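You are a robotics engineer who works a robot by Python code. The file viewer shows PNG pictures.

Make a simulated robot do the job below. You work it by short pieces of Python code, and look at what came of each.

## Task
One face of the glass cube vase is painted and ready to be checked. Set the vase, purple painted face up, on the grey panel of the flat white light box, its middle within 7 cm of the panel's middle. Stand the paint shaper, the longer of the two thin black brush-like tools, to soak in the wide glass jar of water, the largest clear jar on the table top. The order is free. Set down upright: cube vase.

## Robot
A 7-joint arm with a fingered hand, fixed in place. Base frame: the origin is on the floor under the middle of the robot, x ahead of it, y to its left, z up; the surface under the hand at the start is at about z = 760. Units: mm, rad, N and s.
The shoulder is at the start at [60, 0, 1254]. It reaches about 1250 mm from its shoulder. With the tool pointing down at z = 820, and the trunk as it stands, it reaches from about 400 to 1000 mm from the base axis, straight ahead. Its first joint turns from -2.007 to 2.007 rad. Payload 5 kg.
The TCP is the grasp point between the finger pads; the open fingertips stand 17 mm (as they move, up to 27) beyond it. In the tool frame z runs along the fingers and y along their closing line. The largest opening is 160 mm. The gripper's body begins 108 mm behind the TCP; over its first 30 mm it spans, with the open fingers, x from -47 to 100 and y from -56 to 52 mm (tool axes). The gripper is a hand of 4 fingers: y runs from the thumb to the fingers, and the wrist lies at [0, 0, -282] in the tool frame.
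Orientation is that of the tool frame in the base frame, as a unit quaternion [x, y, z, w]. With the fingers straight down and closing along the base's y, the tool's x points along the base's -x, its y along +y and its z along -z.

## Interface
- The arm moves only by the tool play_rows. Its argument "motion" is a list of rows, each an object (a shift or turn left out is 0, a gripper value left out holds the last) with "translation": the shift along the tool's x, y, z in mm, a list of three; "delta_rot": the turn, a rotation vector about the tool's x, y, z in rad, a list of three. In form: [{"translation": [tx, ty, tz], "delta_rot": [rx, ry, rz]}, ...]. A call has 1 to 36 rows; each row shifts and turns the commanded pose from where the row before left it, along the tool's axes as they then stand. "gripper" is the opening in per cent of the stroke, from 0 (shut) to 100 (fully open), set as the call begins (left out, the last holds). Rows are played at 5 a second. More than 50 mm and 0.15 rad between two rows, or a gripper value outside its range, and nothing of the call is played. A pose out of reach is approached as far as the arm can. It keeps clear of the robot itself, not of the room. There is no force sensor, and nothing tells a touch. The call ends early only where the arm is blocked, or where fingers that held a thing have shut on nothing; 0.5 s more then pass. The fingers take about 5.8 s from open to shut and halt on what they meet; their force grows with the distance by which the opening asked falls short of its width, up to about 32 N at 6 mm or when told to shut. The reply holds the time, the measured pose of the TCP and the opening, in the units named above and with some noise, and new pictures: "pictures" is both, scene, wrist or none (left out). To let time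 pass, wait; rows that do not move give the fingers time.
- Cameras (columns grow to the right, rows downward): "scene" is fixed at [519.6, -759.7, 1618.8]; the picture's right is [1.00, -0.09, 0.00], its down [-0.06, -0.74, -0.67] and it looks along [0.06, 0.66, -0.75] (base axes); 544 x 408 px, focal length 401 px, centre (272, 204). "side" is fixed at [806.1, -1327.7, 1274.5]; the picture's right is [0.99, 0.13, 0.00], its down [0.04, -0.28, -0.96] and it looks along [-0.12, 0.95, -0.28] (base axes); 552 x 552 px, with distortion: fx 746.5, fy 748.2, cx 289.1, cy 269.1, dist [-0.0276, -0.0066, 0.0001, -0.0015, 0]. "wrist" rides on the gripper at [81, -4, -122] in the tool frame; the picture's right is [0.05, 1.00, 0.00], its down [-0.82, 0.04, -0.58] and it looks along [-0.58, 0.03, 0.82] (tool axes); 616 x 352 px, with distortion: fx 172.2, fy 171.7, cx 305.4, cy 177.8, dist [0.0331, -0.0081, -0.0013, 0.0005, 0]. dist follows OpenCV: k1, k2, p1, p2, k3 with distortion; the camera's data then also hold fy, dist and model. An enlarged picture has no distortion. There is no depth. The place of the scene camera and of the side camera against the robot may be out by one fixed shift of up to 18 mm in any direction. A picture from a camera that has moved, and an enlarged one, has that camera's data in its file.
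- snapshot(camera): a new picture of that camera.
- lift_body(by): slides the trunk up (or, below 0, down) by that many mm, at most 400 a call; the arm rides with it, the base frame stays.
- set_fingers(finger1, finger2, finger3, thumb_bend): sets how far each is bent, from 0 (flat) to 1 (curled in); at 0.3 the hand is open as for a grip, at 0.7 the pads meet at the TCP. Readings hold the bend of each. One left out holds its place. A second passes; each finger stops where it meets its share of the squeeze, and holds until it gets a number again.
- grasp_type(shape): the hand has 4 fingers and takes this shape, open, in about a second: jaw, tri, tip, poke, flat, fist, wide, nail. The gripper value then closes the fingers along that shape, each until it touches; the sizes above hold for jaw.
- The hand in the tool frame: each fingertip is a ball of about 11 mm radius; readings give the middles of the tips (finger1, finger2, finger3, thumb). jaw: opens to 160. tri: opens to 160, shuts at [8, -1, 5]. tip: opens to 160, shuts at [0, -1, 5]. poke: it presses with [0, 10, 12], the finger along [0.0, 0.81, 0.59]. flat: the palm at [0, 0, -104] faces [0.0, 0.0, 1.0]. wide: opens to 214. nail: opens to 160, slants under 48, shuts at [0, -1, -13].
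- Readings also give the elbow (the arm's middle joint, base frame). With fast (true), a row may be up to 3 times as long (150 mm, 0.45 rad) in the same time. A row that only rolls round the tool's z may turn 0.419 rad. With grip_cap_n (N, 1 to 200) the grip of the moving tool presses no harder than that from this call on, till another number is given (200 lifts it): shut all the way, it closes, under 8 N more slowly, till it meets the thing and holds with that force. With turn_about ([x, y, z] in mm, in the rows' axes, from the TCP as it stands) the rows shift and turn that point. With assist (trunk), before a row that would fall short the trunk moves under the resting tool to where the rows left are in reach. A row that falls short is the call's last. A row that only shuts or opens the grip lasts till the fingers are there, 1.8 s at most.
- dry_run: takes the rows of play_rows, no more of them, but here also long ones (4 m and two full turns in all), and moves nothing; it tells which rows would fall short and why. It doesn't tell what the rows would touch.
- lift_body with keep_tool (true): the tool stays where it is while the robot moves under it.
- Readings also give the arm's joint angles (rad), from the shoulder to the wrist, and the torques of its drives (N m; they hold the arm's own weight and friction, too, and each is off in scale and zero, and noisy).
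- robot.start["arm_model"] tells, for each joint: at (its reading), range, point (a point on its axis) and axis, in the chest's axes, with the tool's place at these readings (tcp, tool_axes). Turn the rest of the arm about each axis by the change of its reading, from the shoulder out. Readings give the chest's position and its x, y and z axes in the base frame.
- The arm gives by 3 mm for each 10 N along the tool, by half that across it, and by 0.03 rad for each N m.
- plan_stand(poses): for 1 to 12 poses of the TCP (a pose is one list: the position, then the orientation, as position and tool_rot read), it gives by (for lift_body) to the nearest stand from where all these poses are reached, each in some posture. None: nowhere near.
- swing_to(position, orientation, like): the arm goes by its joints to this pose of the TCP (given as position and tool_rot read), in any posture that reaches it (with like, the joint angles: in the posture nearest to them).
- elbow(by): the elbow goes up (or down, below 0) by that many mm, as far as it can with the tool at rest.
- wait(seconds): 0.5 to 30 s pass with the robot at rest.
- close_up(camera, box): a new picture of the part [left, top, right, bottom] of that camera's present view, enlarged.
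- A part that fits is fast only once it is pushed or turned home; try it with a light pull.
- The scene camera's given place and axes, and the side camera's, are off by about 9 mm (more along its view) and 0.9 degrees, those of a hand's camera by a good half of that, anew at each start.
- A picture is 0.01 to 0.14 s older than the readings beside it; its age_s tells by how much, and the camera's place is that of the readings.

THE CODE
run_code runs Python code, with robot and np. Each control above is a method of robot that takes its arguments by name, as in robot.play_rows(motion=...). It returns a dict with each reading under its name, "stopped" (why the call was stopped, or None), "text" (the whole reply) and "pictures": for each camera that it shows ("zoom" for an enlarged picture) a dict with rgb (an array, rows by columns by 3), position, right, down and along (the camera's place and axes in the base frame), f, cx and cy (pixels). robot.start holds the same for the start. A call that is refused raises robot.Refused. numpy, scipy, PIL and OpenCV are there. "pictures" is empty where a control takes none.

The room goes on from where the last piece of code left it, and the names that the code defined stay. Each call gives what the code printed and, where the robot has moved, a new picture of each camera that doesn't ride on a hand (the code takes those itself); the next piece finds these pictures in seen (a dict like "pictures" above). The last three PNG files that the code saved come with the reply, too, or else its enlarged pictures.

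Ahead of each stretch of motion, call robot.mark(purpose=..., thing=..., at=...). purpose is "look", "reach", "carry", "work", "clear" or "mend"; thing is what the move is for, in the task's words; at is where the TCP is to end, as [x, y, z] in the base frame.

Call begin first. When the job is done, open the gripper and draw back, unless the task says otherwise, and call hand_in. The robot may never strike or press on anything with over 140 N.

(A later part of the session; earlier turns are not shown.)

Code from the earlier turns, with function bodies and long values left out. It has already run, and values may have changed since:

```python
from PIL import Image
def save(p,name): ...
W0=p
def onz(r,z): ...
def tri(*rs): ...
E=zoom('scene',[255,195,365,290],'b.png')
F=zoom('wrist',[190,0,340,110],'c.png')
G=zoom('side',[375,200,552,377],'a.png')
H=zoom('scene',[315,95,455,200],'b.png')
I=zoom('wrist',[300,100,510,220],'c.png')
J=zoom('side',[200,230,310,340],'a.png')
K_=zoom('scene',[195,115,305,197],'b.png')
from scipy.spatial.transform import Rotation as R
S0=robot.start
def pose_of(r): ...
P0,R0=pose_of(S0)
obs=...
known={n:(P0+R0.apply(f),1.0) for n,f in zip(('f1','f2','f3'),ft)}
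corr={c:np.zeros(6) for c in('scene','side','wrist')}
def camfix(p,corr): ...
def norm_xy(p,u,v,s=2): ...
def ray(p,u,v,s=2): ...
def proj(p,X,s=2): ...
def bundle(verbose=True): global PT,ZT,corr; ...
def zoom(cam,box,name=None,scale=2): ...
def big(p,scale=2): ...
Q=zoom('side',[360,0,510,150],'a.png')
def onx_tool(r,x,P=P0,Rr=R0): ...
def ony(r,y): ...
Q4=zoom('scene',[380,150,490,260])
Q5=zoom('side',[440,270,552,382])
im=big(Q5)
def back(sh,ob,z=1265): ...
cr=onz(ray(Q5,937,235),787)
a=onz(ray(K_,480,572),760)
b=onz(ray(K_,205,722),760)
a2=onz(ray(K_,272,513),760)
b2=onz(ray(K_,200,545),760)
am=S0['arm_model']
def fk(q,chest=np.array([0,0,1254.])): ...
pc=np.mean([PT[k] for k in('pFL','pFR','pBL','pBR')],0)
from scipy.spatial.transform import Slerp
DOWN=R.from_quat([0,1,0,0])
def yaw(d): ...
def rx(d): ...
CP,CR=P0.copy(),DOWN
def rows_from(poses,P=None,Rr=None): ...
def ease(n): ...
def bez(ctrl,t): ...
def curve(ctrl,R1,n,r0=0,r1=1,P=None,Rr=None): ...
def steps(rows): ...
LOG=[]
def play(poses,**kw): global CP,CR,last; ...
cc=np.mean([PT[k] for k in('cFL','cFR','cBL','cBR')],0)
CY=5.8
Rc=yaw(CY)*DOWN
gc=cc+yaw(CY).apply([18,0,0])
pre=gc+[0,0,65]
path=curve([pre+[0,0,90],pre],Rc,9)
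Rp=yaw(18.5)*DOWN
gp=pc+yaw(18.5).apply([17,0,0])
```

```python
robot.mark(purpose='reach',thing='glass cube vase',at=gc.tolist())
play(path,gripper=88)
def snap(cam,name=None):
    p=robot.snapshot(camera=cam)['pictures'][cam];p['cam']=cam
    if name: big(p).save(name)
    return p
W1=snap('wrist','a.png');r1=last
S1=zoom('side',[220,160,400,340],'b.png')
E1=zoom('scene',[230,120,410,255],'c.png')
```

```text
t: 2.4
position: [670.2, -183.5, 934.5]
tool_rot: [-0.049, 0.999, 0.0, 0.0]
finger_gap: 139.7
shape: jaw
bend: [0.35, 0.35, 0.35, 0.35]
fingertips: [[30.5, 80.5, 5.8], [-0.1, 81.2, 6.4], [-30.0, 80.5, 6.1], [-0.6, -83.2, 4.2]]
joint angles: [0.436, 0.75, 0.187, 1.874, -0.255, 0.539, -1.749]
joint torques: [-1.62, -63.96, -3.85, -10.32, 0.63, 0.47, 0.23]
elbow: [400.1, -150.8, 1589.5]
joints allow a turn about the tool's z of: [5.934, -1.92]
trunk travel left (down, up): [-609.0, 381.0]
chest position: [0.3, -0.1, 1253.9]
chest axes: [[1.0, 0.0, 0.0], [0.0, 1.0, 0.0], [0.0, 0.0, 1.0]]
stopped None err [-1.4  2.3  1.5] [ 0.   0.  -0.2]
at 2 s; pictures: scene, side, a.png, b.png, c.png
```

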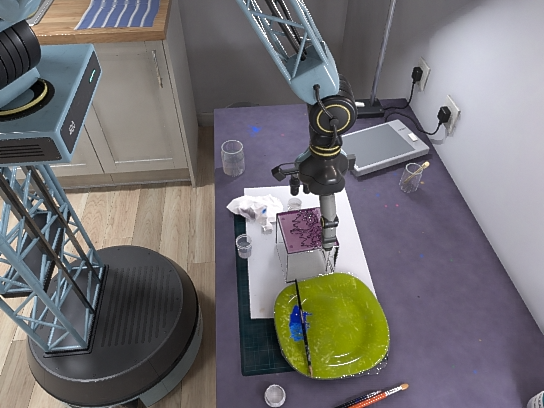

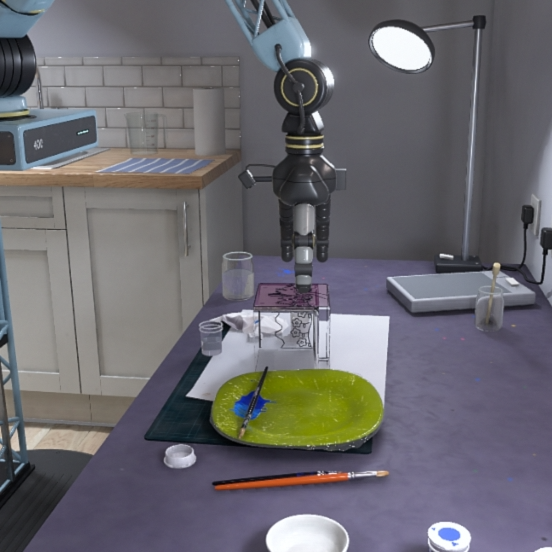

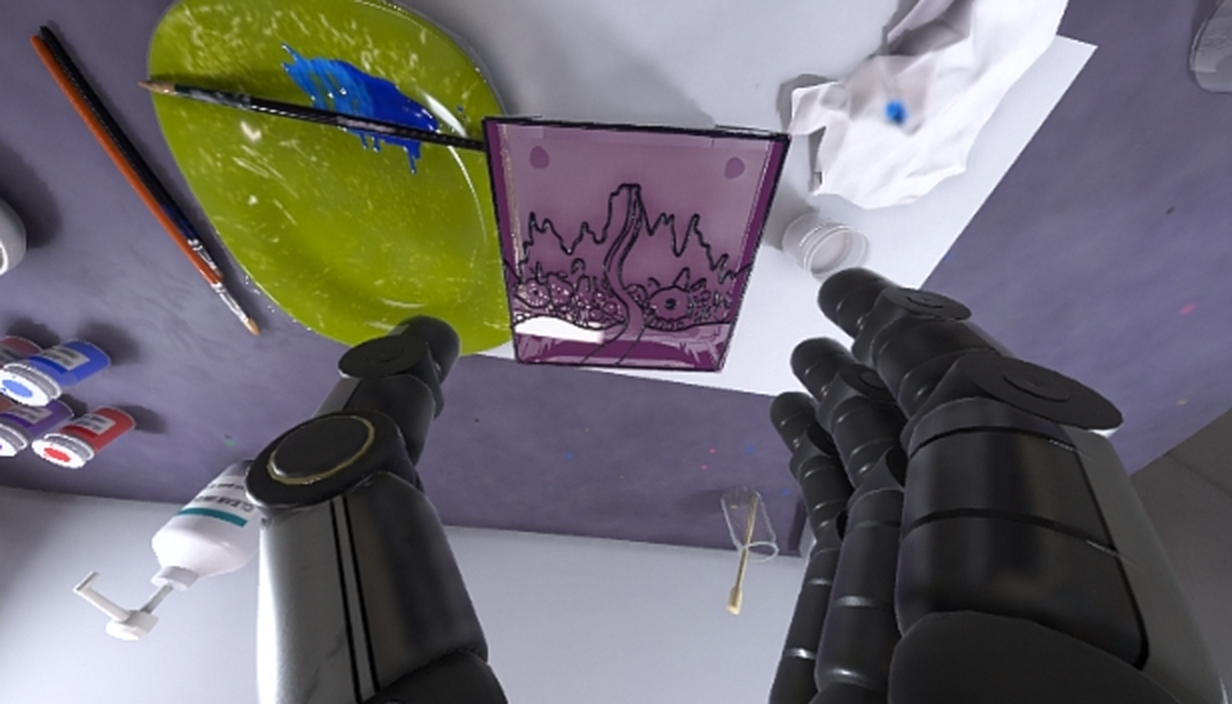

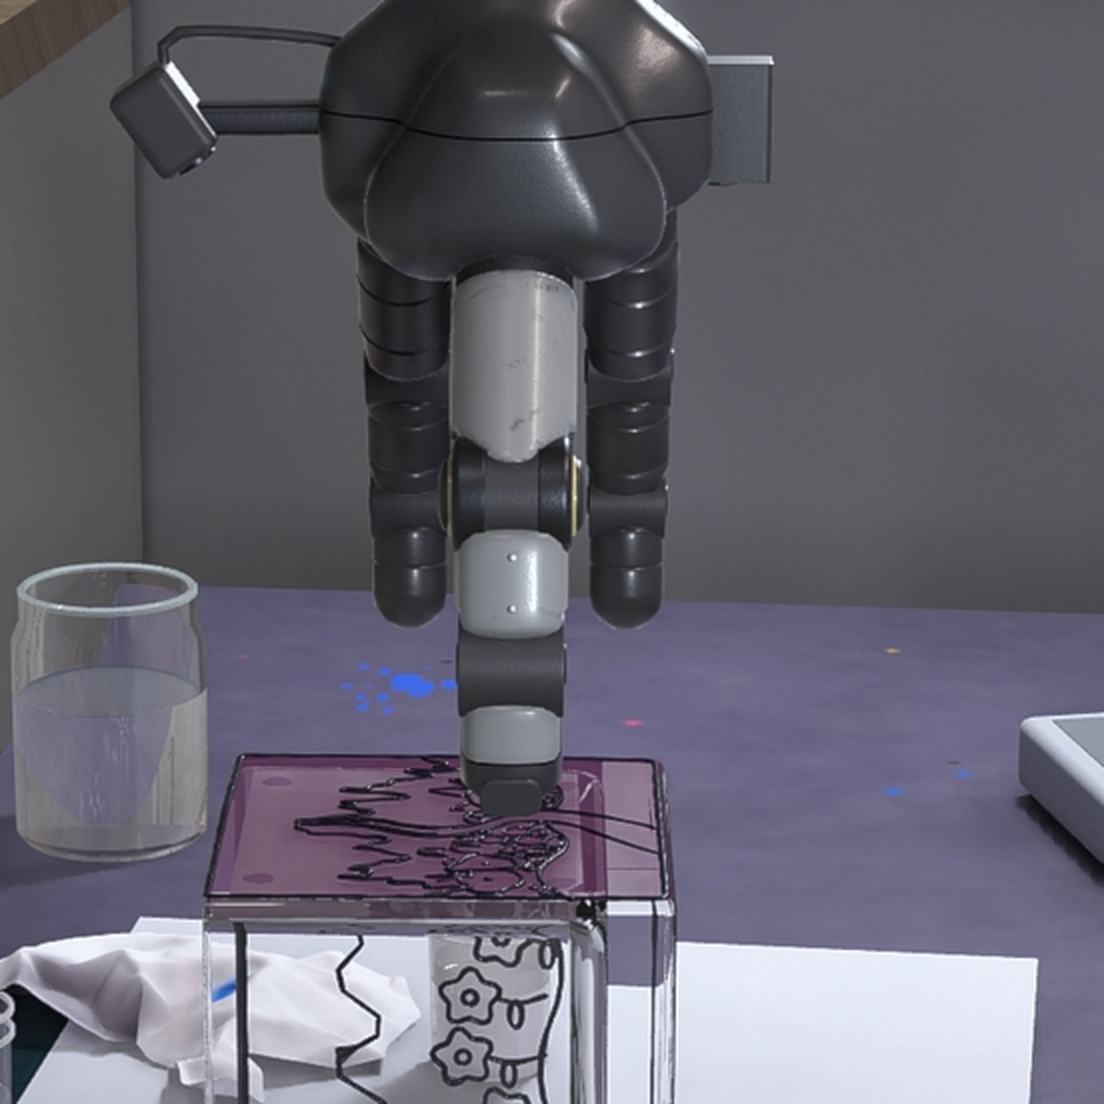

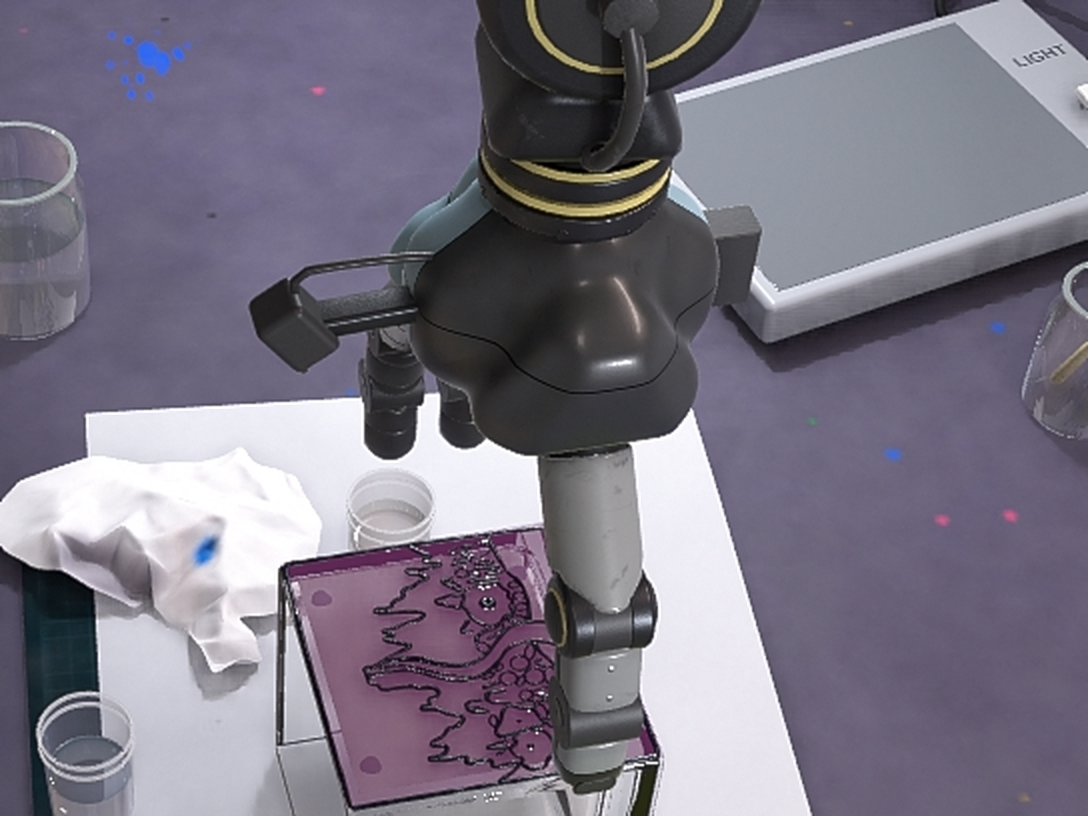

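```python
P1,R1=pose_of(r1)
for n,uv in {'cFL':(485,120),'cBL':(787,136),'cBR':(721,369),'cFR':(519,361),'dFL':(539,157),'dBL':(734,168),'fl1':(671,303),'tip':(140,85),'papBL':(1097,46),'T_k':(1170,211),'T_p3':(1188,309),'T_b4':(1043,345),'T_y2':(1183,402),'T_p1':(713,452),'T_p2':(704,467),'T_b1':(750,450),'stick':(733,610),'otip':(257,333),'obutt':(34,38),'kbutt':(44,28),'drip':(414,171),'pl1':(284,44),'pdot':(459,110)}.items():
    e=proj(W1,PT[n])[0]-uv;print(n,e)
    if n!='T_b4': obs[n].append((W1,*uv))
ft1=np.array([[30,80.7,6],[0,80.7,6],[-30,80.7,6]])
obs['g1']=[(S1,409,592),(E1,390,434)];obs['g2']=[(E1,463,423)];obs['g3']=[(S1,626,594)]
for n,f in zip(('g1','g2','g3'),ft1): known[n]=(P1+R1.apply(f),1.0)
bundle()
print('fit wrist cam',R0.inv().apply(camfix(W0,corr)[0]-P0))
for n,uv,x in(('th1',(320,447),15),('th2',(382,356),13),('pip',(1030,385),41),('dip',(918,301),41)):
    print(n,onx_tool(ray(W1,*uv),x,P1,R1))
```

```text
cFL [-1.4  1.8]
cBL [-0.9  4.7]
cBR [-6.6  1.8]
cFR [-0.3  1.7]
dFL [-1.1  2.9]
dBL [-1.6  2.4]
fl1 [-1.6  1.4]
tip [2.2 0.5]
papBL [-3.   0.3]
T_k [-2.2 -1.3]
T_p3 [-3.3 -1.1]
T_b4 [-23.9  39.2]
T_y2 [-1.9 -2. ]
T_p1 [-1.2 -2.1]
T_p2 [-0.4 -0.8]
T_b1 [-0.8 -2. ]
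stick [-0.4 -2.3]
otip [1.  1.3]
obutt [-0.8  0.5]
kbutt [-0.6  0.6]
drip [0.3 2.7]
pl1 [-0.8  0.9]
pdot [-0.1 -0.2]
cost 27.780733536471242 zt 760.8547907786132 1.1266702030142144 shift [-4.7  1.2 -7.2]
scene [-4.8  5.  14.3] [0.54, 0.51, 0.58]
side [-6.5  6.6  1.9] [0.02, -0.25, 0.24]
wrist [-6.4 -5.2  6. ] [0.53, -0.39, -0.19]
butt [ 621.  -258.   790.1] [0.9 1.7 1.3] [0.6, 0.5]
tip [ 621.2 -482.   788.1] [1.5 1.6 1.4] [1.7, 1.6, 1.5, 1.4]
fer0 [ 621.5 -460.1  789.3] [1.4 1.6 1.4] [0.9, 1.1, 3.7]
fer1 [ 621.6 -417.9  789.6] [1.3 1.5 1.4] [2.2, 2.4, 5.0]
cBL [ 589.  -133.5  887.2] [0.7 1.3 0.9] [3.7, 3.0, 3.4, 2.7, 2.3]
cBR [ 703.7 -123.8  887. ] [0.7 1.3 0.9] [1.4, 1.1, 2.9, 4.6]
cFR [ 715.9 -239.1  887.2] [0.8 1.3 1. ] [0.8, 0.9, 0.9, 1.0]
cFL [ 600.5 -251.7  887.4] [0.9 1.3 1. ] [2.5, 1.3, 1.5, 0.5, 1.2]
dBL [ 602.  -150.   885.3] [0.7 1.3 1. ] [2.0, 1.3, 2.0, 0.4]
dFL [ 610.2 -231.   885.2] [0.8 1.3 1. ] [2.1, 1.2, 2.6, 0.5]
fl1 [ 665.2 -161.2  887.7] [0.7 1.3 1. ] [0.9, 1.2, 1.2, 0.3]
fl2 [ 669.8 -230.6  887.1] [0.8 1.3 1. ] [1.6, 1.3, 1.6]
pFL [862.  103.4 791.3] [1.2 2.  1.3] [0.3, 0.7, 0.4]
pFR [1060.5  169.1  790.2] [1.6 2.5 1.6] [0.3, 0.2, 0.4]
pBL [815.7 245.5 790.4] [1.5 3.  1.7] [0.3, 0.4]
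pBR [1014.2  310.3  790.5] [1.9 3.6 1.9] [0.4, 0.5]
papBR [812.2  77.1 760.9] [1.1 1.9 1.4] [0.3, 0.6, 0.7]
papBL [516.1  82.1 761.3] [1.2 2.2 1.5] [0.4, 0.2, 1.2]
T_b1 [901.5  16.3 760.9] [1.1 1.8 1.1] [0.3, 0.9, 0.6, 1.8]
T_b2 [978.4  97.4 760.8] [1.4 2.1 1.2] [0.7, 0.3, 1.3]
T_g [868.5  42.2 760.9] [1.1 1.8 1.1] [0.3, 0.5, 0.3]
T_p1 [912.8 -27.8 760.8] [1.1 1.8 1.1] [0.3, 0.2, 1.9]
T_p2 [945.4 -28.4 760.9] [1.2 1.9 1.1] [0.2, 0.2, 0.5]
T_y [1048.3   53.1  760.8] [1.5 2.3 1.2] [0.7, 0.7]
T_b3 [784.4 273.2 760.8] [1.6 2.2 1.2] [1.4, 0.7, 0.7, 1.0]
T_b4 [759.8 249.7 760.9] [1.5 2.1 1.2] [0.1, 0.4, 0.6]
T_s1 [547.3 385.6 760.9] [2.  2.6 1.2] [0.6, 0.3, 2.0]
T_s2 [554.9 330.1 760.9] [1.8 2.4 1.2] [0.8, 0.4, 2.1]
T_s3 [583.9 364.6 760.9] [1.9 2.5 1.2] [1.2, 0.4, 0.5]
T_p3 [659.3 323.3 760.8] [1.7 2.4 1.2] [1.5, 0.1, 1.8, 1.9]
T_k [590.4 223.3 760.9] [1.5 2.  1.2] [0.5, 1.5, 2.1]
T_y2 [753.2 434.3 760.9] [2.1 2.9 1.2] [0.7, 0.7, 0.7, 2.1]
stick [999.3 -10.7 897.4] [1.1 1.8 1.1] [0.2, 0.3, 0.5, 1.5]
otip [ 813.1 -509.6  768. ] [1.6 1.9 1.4] [0.5, 2.0, 2.1, 1.2]
obutt [ 606.9 -563.3  765.2] [1.8 1.9 1.6] [0.3, 2.1, 1.9]
kbutt [ 601.1 -553.6  764.8] [1.7 1.9 1.6] [0.2, 1.1, 1.7]
ktip [ 756.5 -514.3  767.8] [1.6 2.1 1.6] [0.3, 1.4]
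drip [ 647.3 -339.1  770.1] [1.1 1.4 1.3] [0.7, 0.5, 0.9, 0.7, 1.6]
drip2 [ 637.2 -361.6  770.2] [1.1 1.4 1.3] [1.6, 0.6, 1.5, 1.4]
drip3 [ 636.5 -369.2  770.1] [1.2 1.4 1.3] [0.3, 0.2, 1.1, 1.2]
pdot [ 603.5 -298.4  783.7] [1.  1.4 1.2] [0.8, 0.8, 0.3, 0.7, 1.6]
pl1 [ 588.9 -395.1  782.7] [1.3 1.5 1.3] [0.7, 0.4, 2.1, 1.4]
jar [490.  168.1 850. ] [1.3 2.4 1.4] [0.4, 0.2]
scr1 [ 731.9 -178.6 1186.6] [0.8 1.5 0.9] [1.2, 0.9, 0.5]
scr2 [ 731.8 -184.1 1175.3] [0.8 1.5 0.9] [1.0, 1.0, 0.4]
lamp1 [1014.8  397.3  786. ] [2.1 4.  2. ] [0.2, 0.3]
lamp2 [1014.9  460.4  786. ] [2.3 4.3 2.2] [0.4, 0.6]
f1 [ 701.4   -3.  1130.5] [0.6 0.9 0.7] [0.1, 1.0]
f2 [ 731.5   -3.  1130.4] [0.7 0.9 0.8] [0.8]
f3 [ 761.7   -3.2 1130.7] [0.6 1.  0.7] [0.6]
g1 [ 632.8 -106.3  928.5] [0.6 0.9 0.7] [0.3, 1.1]
g2 [ 662.4 -103.2  928.5] [0.7 0.9 0.9] [0.1]
g3 [ 692.9 -100.3  928.2] [0.7 1.  0.7] [0.9]
fit wrist cam [  81.3   -9.4 -116.1]
th1 [ 15.  -73.7 -63. ]
th2 [ 13.  -81.6 -24.6]
pip [ 41.   71.7 -61.8]
dip [ 41.   77.3 -24.1]
at 2 s; pictures: none, as the robot has not moved
```

```python
CP=CP+np.array([-1,1.5,1.3])
gc=np.array([670.5,-185.2,850.])
robot.mark(purpose='reach',thing='glass cube vase',at=gc.tolist())
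play(curve([gc],Rc,6))
play([(gc,Rc)]*2,gripper=66)
W2=snap('wrist','a.png');r2=last
S2=zoom('side',[220,220,400,400],'b.png')
E2=zoom('scene',[230,170,390,290],'c.png')
```

```text
t: 3.9
position: [670.6, -185.5, 850.1]
tool_rot: [-0.049, 0.999, 0.0, -0.001]
finger_gap: 139.8
shape: jaw
bend: [0.35, 0.35, 0.35, 0.35]
fingertips: [[30.5, 80.5, 5.8], [-0.1, 81.2, 6.4], [-30.0, 80.5, 6.1], [-0.6, -83.2, 4.2]]
joint angles: [0.41, 0.89, 0.15, 1.845, -0.291, 0.429, -1.719]
joint torques: [-3.48, -67.36, -3.4, -9.13, 0.75, 0.65, 0.14]
elbow: [443.4, -161.4, 1535.2]
joints allow a turn about the tool's z of: [5.934, -1.92]
trunk travel left (down, up): [-609.0, 381.0]
chest position: [0.5, -0.2, 1253.9]
chest axes: [[1.0, 0.0, -0.0002], [0.0, 1.0, 0.0001], [0.0002, -0.0001, 1.0]]
stopped None err [ 0.1 -0.3  0.1] [-0.   0.1 -0.2]
t: 5.2
position: [670.5, -185.4, 850.3]
tool_rot: [-0.049, 0.999, 0.0, 0.0]
finger_gap: 118.9
shape: jaw
bend: [0.4, 0.4, 0.4, 0.4]
fingertips: [[30.3, 69.6, 5.4], [0.0, 70.7, 6.2], [-30.2, 70.7, 5.2], [-0.4, -71.2, 4.6]]
joint angles: [0.412, 0.888, 0.152, 1.845, -0.291, 0.428, -1.721]
joint torques: [-1.45, -66.7, -4.6, -9.32, 0.6, 0.66, 0.04]
elbow: [440.9, -161.1, 1538.2]
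joints allow a turn about the tool's z of: [5.934, -1.92]
trunk travel left (down, up): [-609.0, 381.0]
chest position: [0.5, -0.1, 1253.9]
chest axes: [[1.0, 0.0, -0.0001], [0.0, 1.0, 0.0], [0.0001, 0.0, 1.0]]
stopped None err [ 0.  -0.2  0.3] [ 0.   0.  -0.2]
at 5 s; pictures: scene, side, a.png, b.png, c.png
```

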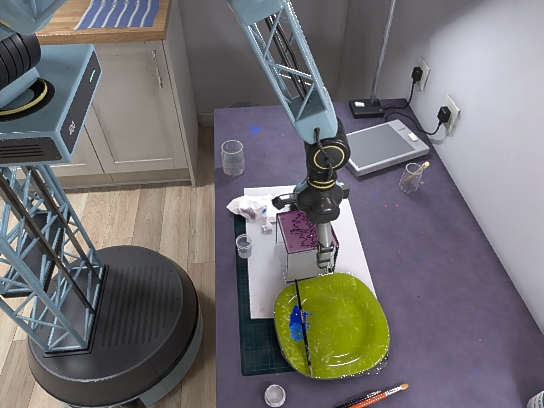

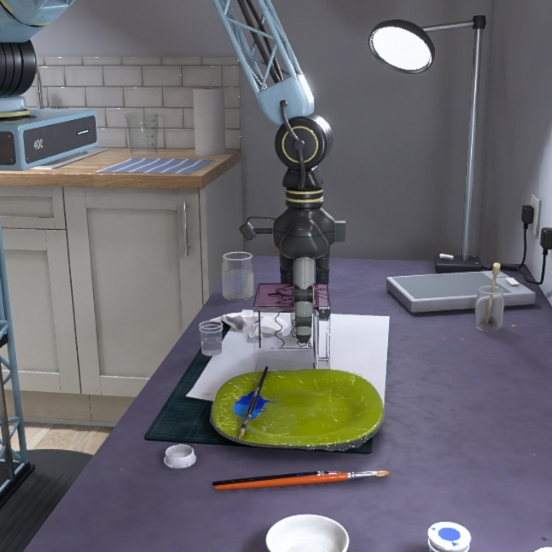

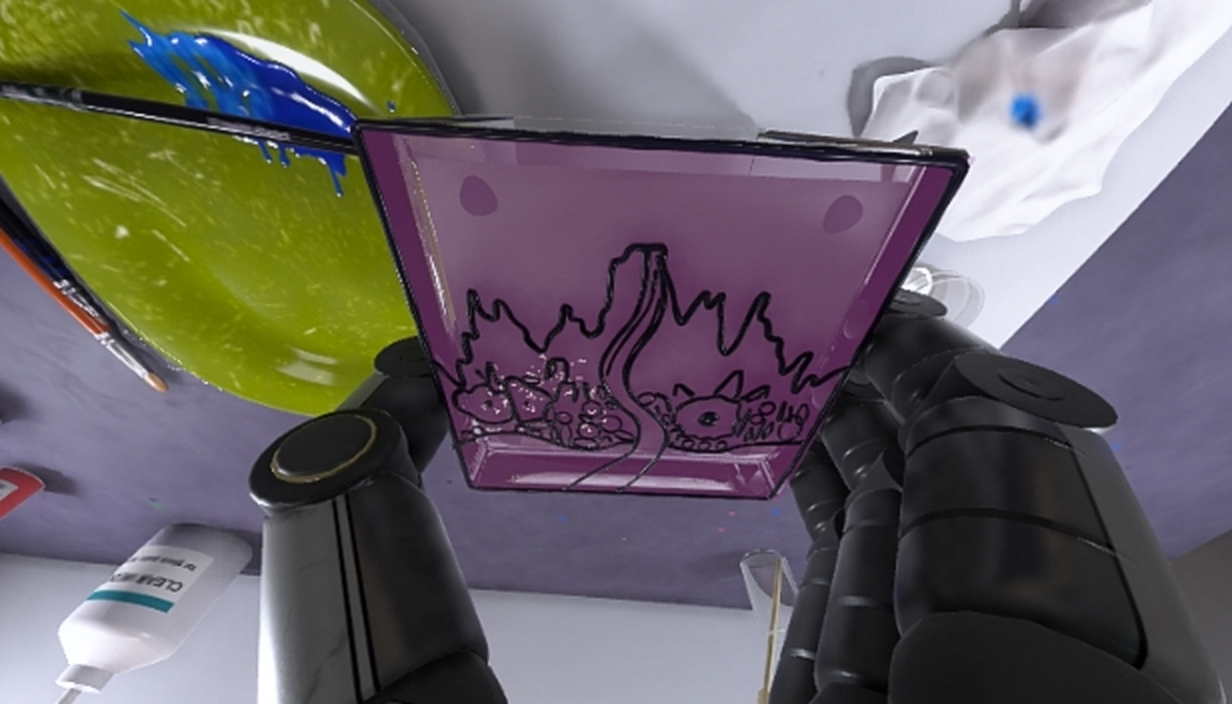

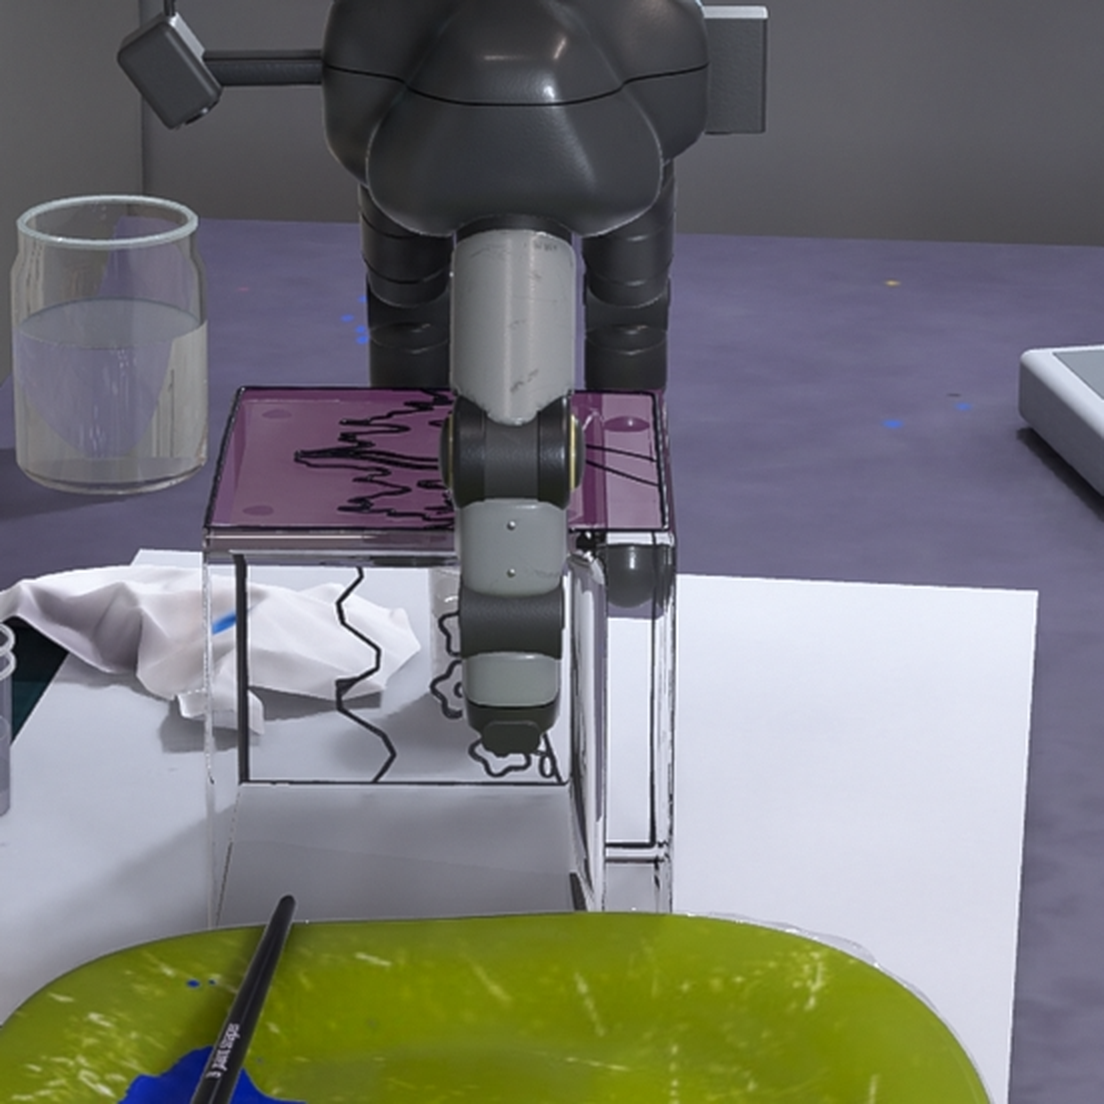

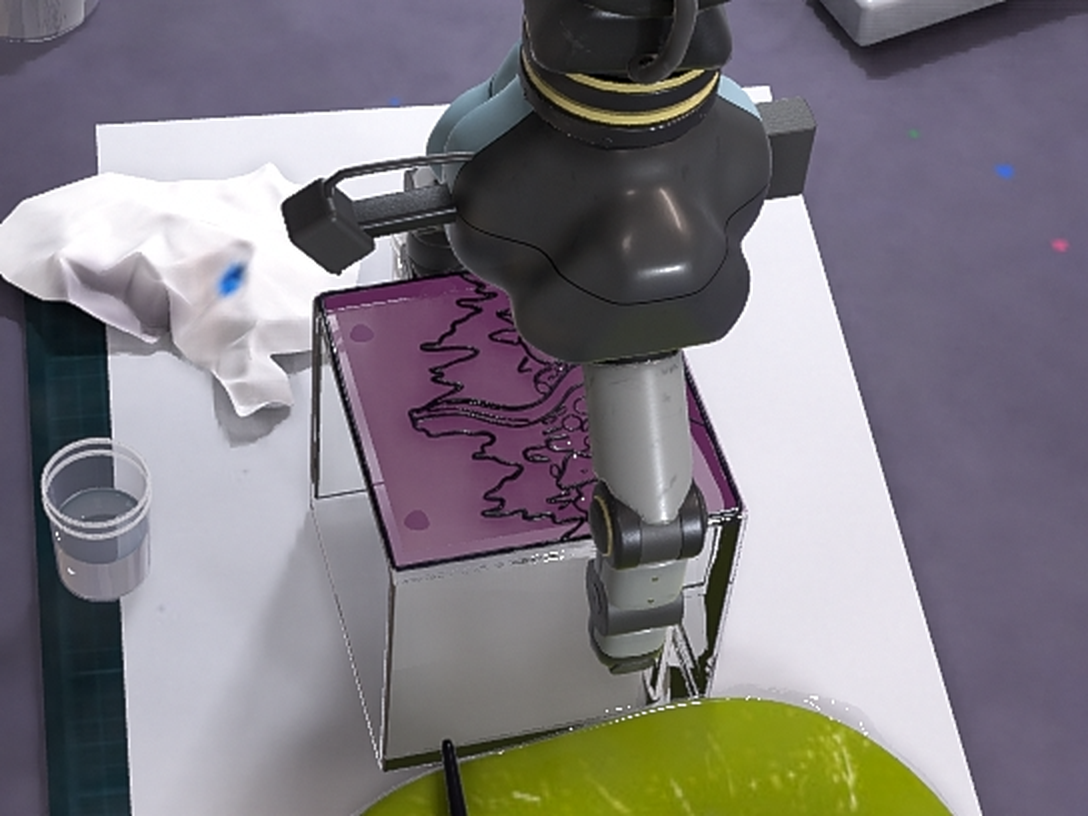

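```python
pc=np.mean([PT[k] for k in('pFL','pFR','pBL','pBR')],0)
gp=pc+yaw(18.5).apply([17,0,0]);gp[2]=850+26
robot.mark(purpose='carry',thing='glass cube vase',at=gp.tolist())
play(curve([gc+[0,1,20],gc+[0,8,55]],Rc,6))
W3=snap('wrist','a.png');r3=last
S3=zoom('side',[220,220,400,400],'b.png')
```

```text
t: 6.9
position: [671.0, -178.1, 905.0]
tool_rot: [-0.05, 0.999, -0.001, -0.002]
finger_gap: 118.7
shape: jaw
bend: [0.41, 0.4, 0.4, 0.4]
fingertips: [[30.3, 69.6, 5.4], [0.0, 70.7, 6.2], [-30.2, 70.7, 5.2], [-0.4, -71.2, 4.6]]
joint angles: [0.41, 0.796, 0.166, 1.869, -0.257, 0.497, -1.738]
joint torques: [-2.46, -76.26, -3.66, -13.24, 0.53, 0.73, 0.07]
elbow: [414.9, -147.9, 1571.1]
joints allow a turn about the tool's z of: [5.934, -1.92]
trunk travel left (down, up): [-609.0, 381.0]
chest position: [0.7, 0.7, 1253.6]
chest axes: [[1.0, 0.0, -0.0008], [0.0, 1.0, 0.0003], [0.0008, -0.0003, 1.0]]
stopped None err [ 0.5 -0.9  0. ] [-0.1  0.2 -0.1]
at 7 s; pictures: scene, side, a.png, b.png
```

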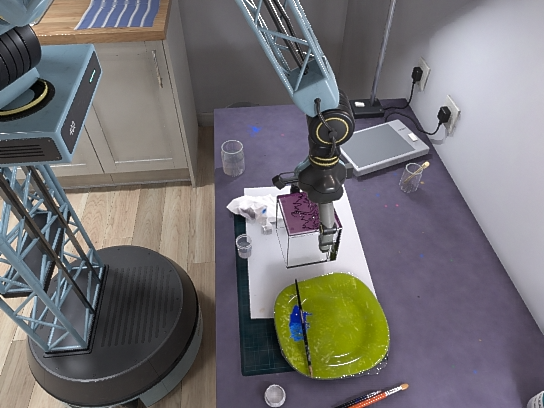

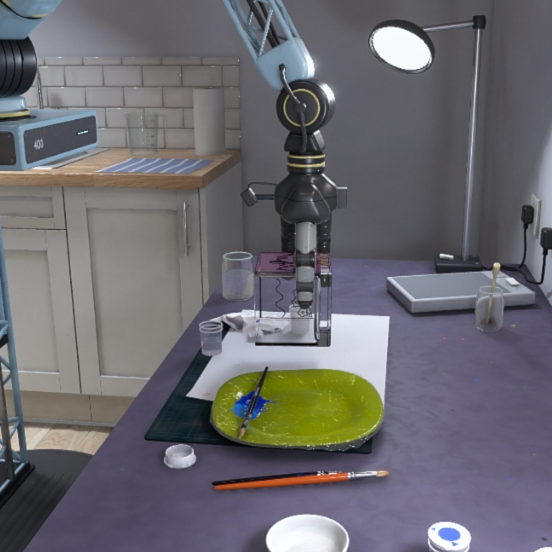

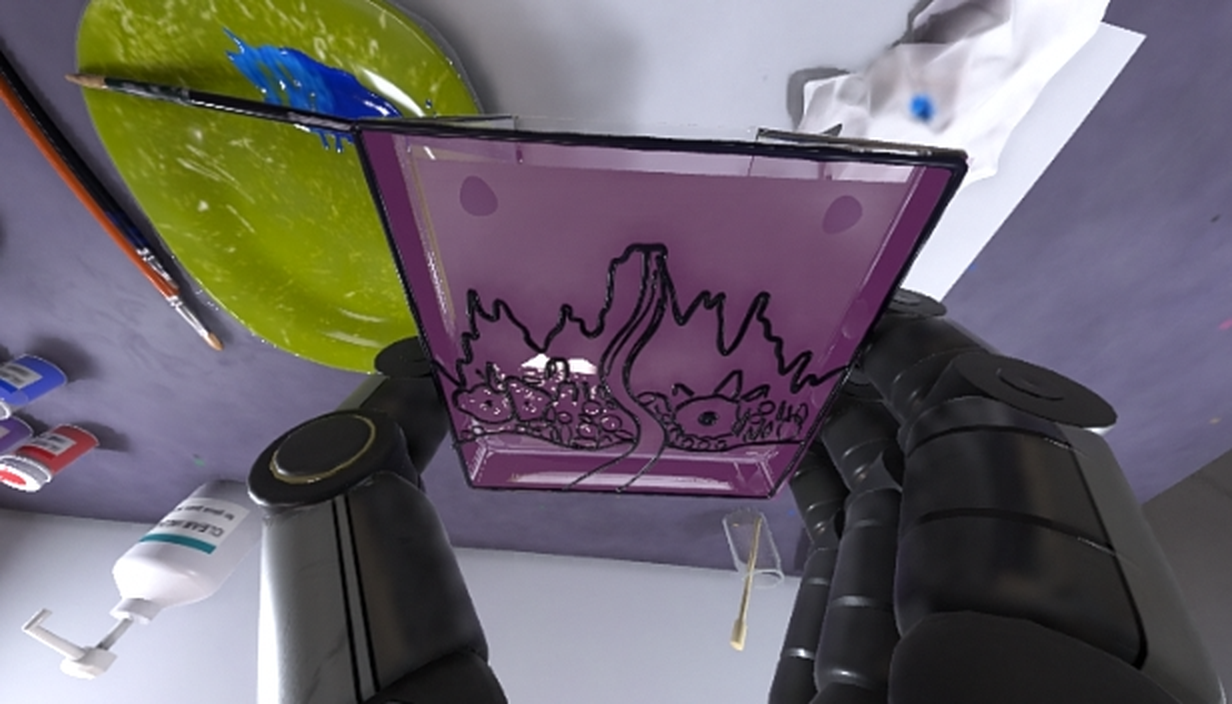

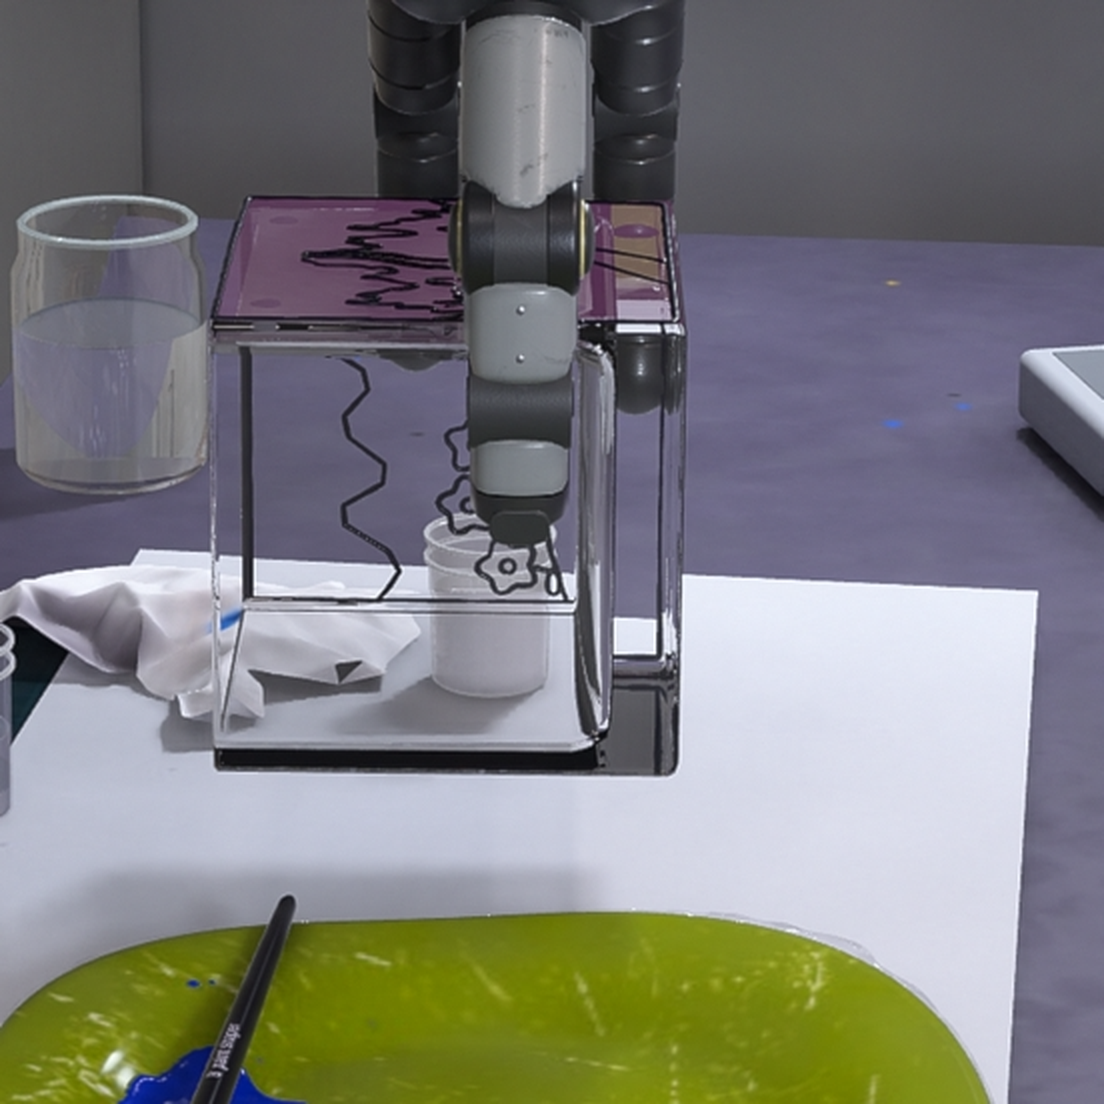

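```python
ab=gp+[0,0,14]
path=curve([[675,-165,965],[800,30,955],ab+[-25,-10,70],ab],Rp,20,r0=0.1,r1=0.9)
print(steps(rows_from(path)));print(np.array([p for p,r in path]))
print(robot.dry_run(motion=rows_from(path))['text'])
play(path)
W4=snap('wrist','a.png');r4=last
S4=zoom('side',[370,160,550,340],'b.png')
E4=zoom('scene',[315,80,455,185],'c.png')
```

```text
(np.float64(40.2), np.float64(0.022))
[[ 670.9 -176.4  908. ]
 [ 673.2 -172.1  916. ]
 [ 679.4 -161.7  925.4]
 [ 689.6 -145.3  933.7]
 [ 703.2 -124.   940.2]
 [ 719.8  -98.7  945.1]
 [ 738.7  -70.2  948.6]
 [ 759.5  -39.5  950.8]
 [ 781.6   -7.2  951.7]
 [ 804.6   25.7  951.5]
 [ 827.9   58.4  950.1]
 [ 850.9   90.   947.4]
 [ 873.1  119.6  943.4]
 [ 893.7  146.5  937.9]
 [ 912.4  169.7  930.7]
 [ 928.3  188.4  921.9]
 [ 940.8  201.7  911.5]
 [ 949.   209.2  900.9]
 [ 953.1  212.   892.9]
 [ 954.2  212.5  890. ]]
every row is in reach
fingertips at the last pose, as now bent (base frame): [[904.0, 269.0, 884.0], [932.0, 278.0, 884.0], [960.0, 288.0, 884.0], [977.0, 145.0, 885.0]]
t: 11.8
position: [953.2, 211.5, 891.0]
tool_rot: [-0.161, 0.987, 0.001, 0.0]
finger_gap: 118.5
shape: jaw
bend: [0.41, 0.41, 0.41, 0.4]
fingertips: [[29.2, 69.1, 6.1], [-0.3, 69.6, 5.8], [-30.7, 68.7, 7.0], [0.3, -72.7, 5.1]]
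joint angles: [-0.147, 1.292, 0.236, 0.782, -0.253, 1.087, -1.56]
joint torques: [-2.36, -103.32, -2.81, -19.2, 0.62, 0.47, 0.06]
elbow: [543.5, 83.3, 1350.4]
joints allow a turn about the tool's z of: [4.887, -1.571]
trunk travel left (down, up): [-609.0, 381.0]
chest position: [0.7, -0.3, 1253.7]
chest axes: [[1.0, 0.0, -0.0008], [0.0, 1.0, -0.0003], [0.0008, 0.0003, 1.0]]
stopped None err [-1. -1.  1.] [0.1 0.  0. ]
at 12 s; pictures: scene, side, a.png, b.png, c.png
```

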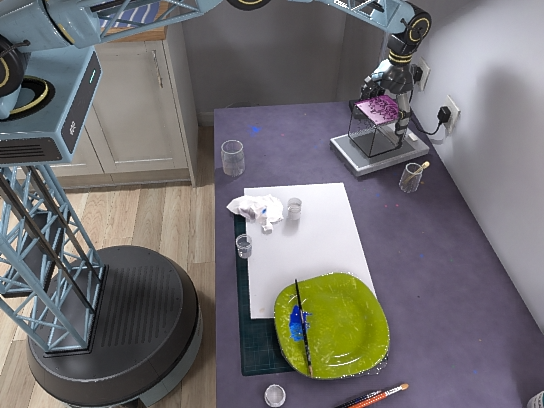

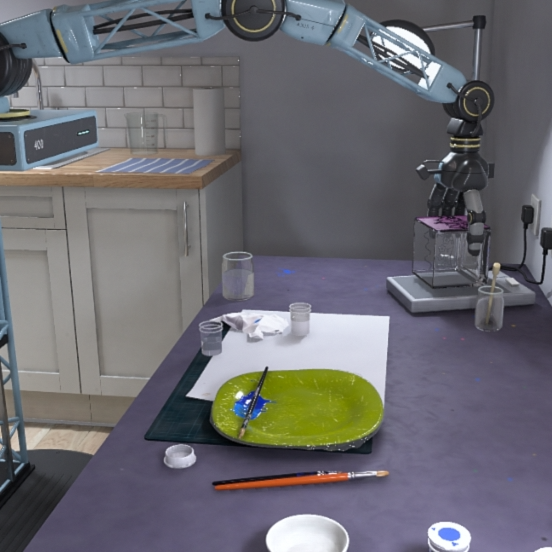

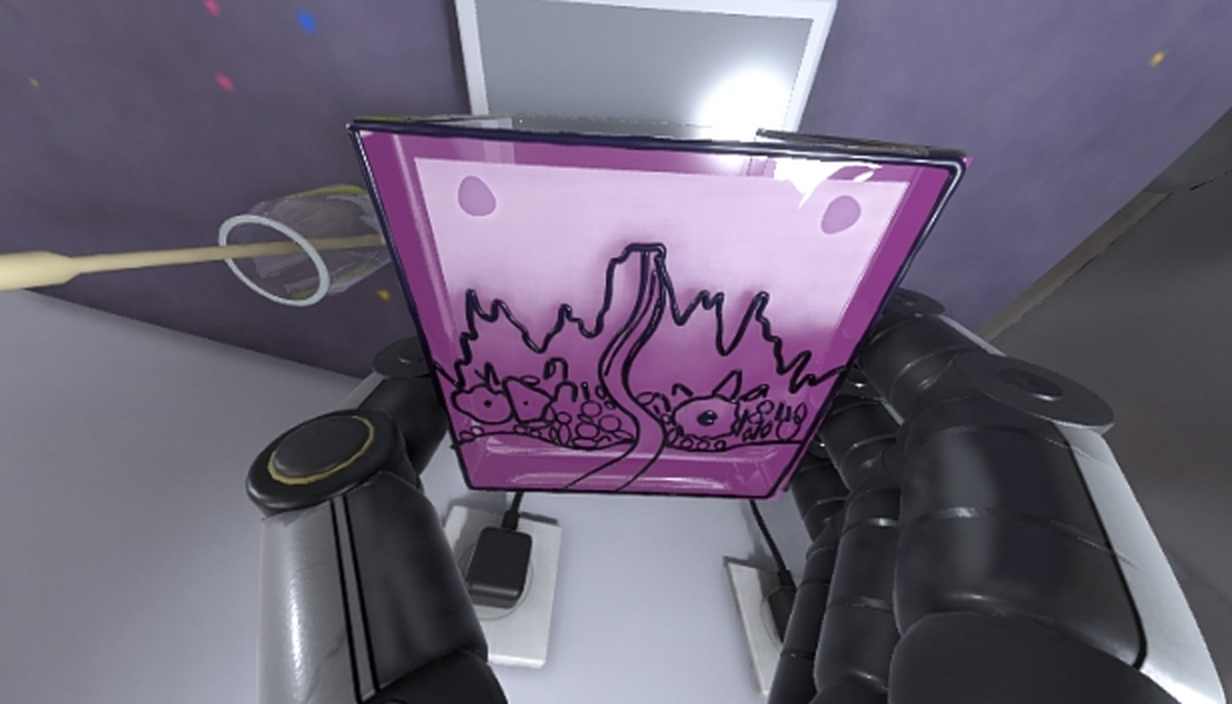

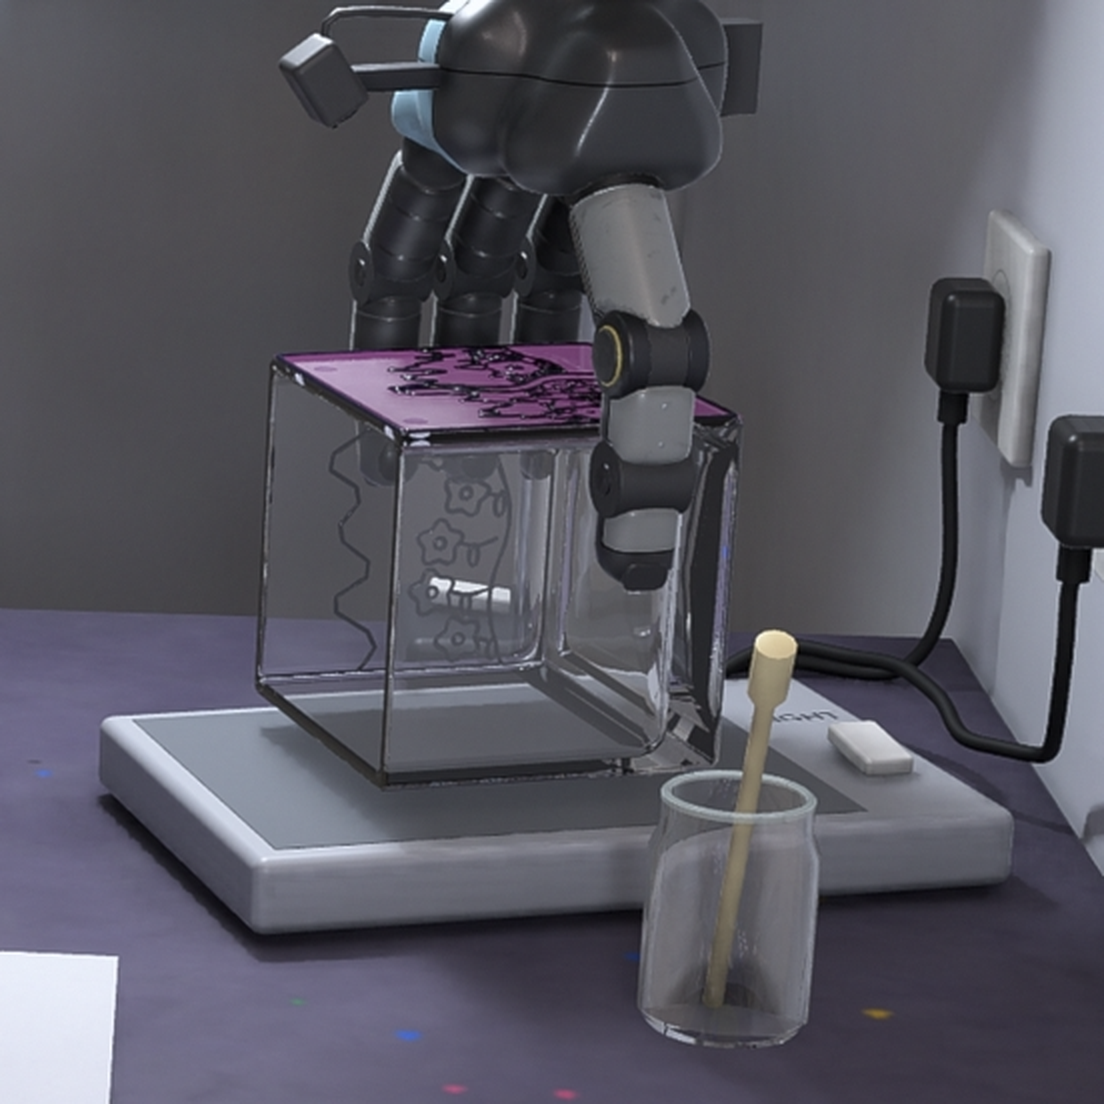

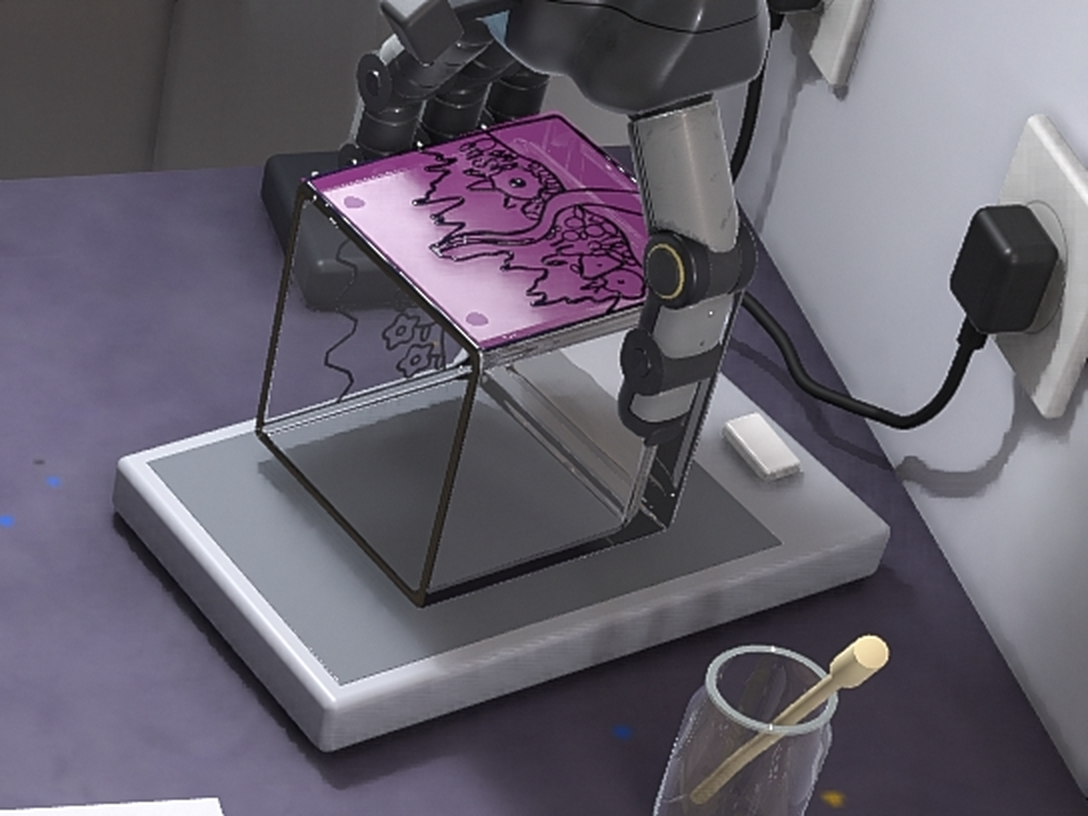

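```python
print(tri(ray(S4,384,789),ray(E4,422,606)),tri(ray(S4,257,688),ray(E4,257,436)),tri(ray(S4,719,765),ray(E4,669,531)))
print(tri(ray(S4,403,432),ray(E4,479,349)),tri(ray(S4,277,357),ray(E4,307,178)))
print(tri(ray(S4,275,849),ray(E4,341,684)),tri(ray(S4,133,720),ray(E4,147,462)),tri(ray(S4,868,810),ray(E4,782,543)))
```

```text
(array([898.4, 130. , 804.7]), [0.5, 0.5]) (array([859. , 239.8, 805.5]), [0.2, 0.2]) (array([1009.5,  164.8,  805.3]), [1.0, 1.0])
(array([898.2, 132. , 925.4]), [0.0, 0.0]) (array([861.8, 244.1, 925.2]), [0.6, 0.6])
(array([862.3, 104.2, 790.9]), [0.2, 0.2]) (array([816. , 246.2, 790.3]), [0.0, 0.0]) (array([1060.6,  169.4,  790.4]), [0.1, 0.1])
at 12 s; pictures: none, as the robot has not moved
```

```python
gp=ab-[0,0,15.5]
robot.mark(purpose='carry',thing='glass cube vase',at=gp.tolist())
play(curve([gp],Rp,5))
S5=zoom('side',[370,160,550,340],'b.png')
E5=zoom('scene',[315,80,455,185],'c.png')
```

```text
t: 12.9
position: [955.3, 211.3, 878.9]
tool_rot: [-0.161, 0.987, 0.002, 0.001]
finger_gap: 118.4
shape: jaw
bend: [0.41, 0.41, 0.41, 0.4]
fingertips: [[29.2, 69.1, 6.1], [-0.3, 69.6, 5.8], [-30.7, 68.7, 7.0], [0.3, -72.7, 5.1]]
joint angles: [-0.147, 1.314, 0.236, 0.764, -0.255, 1.08, -1.566]
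joint torques: [-3.2, -93.34, -2.87, -17.47, 0.65, -0.13, -0.04]
elbow: [545.4, 80.7, 1340.8]
joints allow a turn about the tool's z of: [4.887, -1.571]
trunk travel left (down, up): [-609.0, 381.0]
chest position: [0.2, 0.8, 1253.0]
chest axes: [[1.0, 0.0, -0.0003], [0.0, 1.0, -0.0002], [0.0003, 0.0002, 1.0]]
stopped None err [ 1.1 -1.2  4.4] [ 0.2 -0.1  0. ]
at 13 s; pictures: scene, side, b.png, c.png
```

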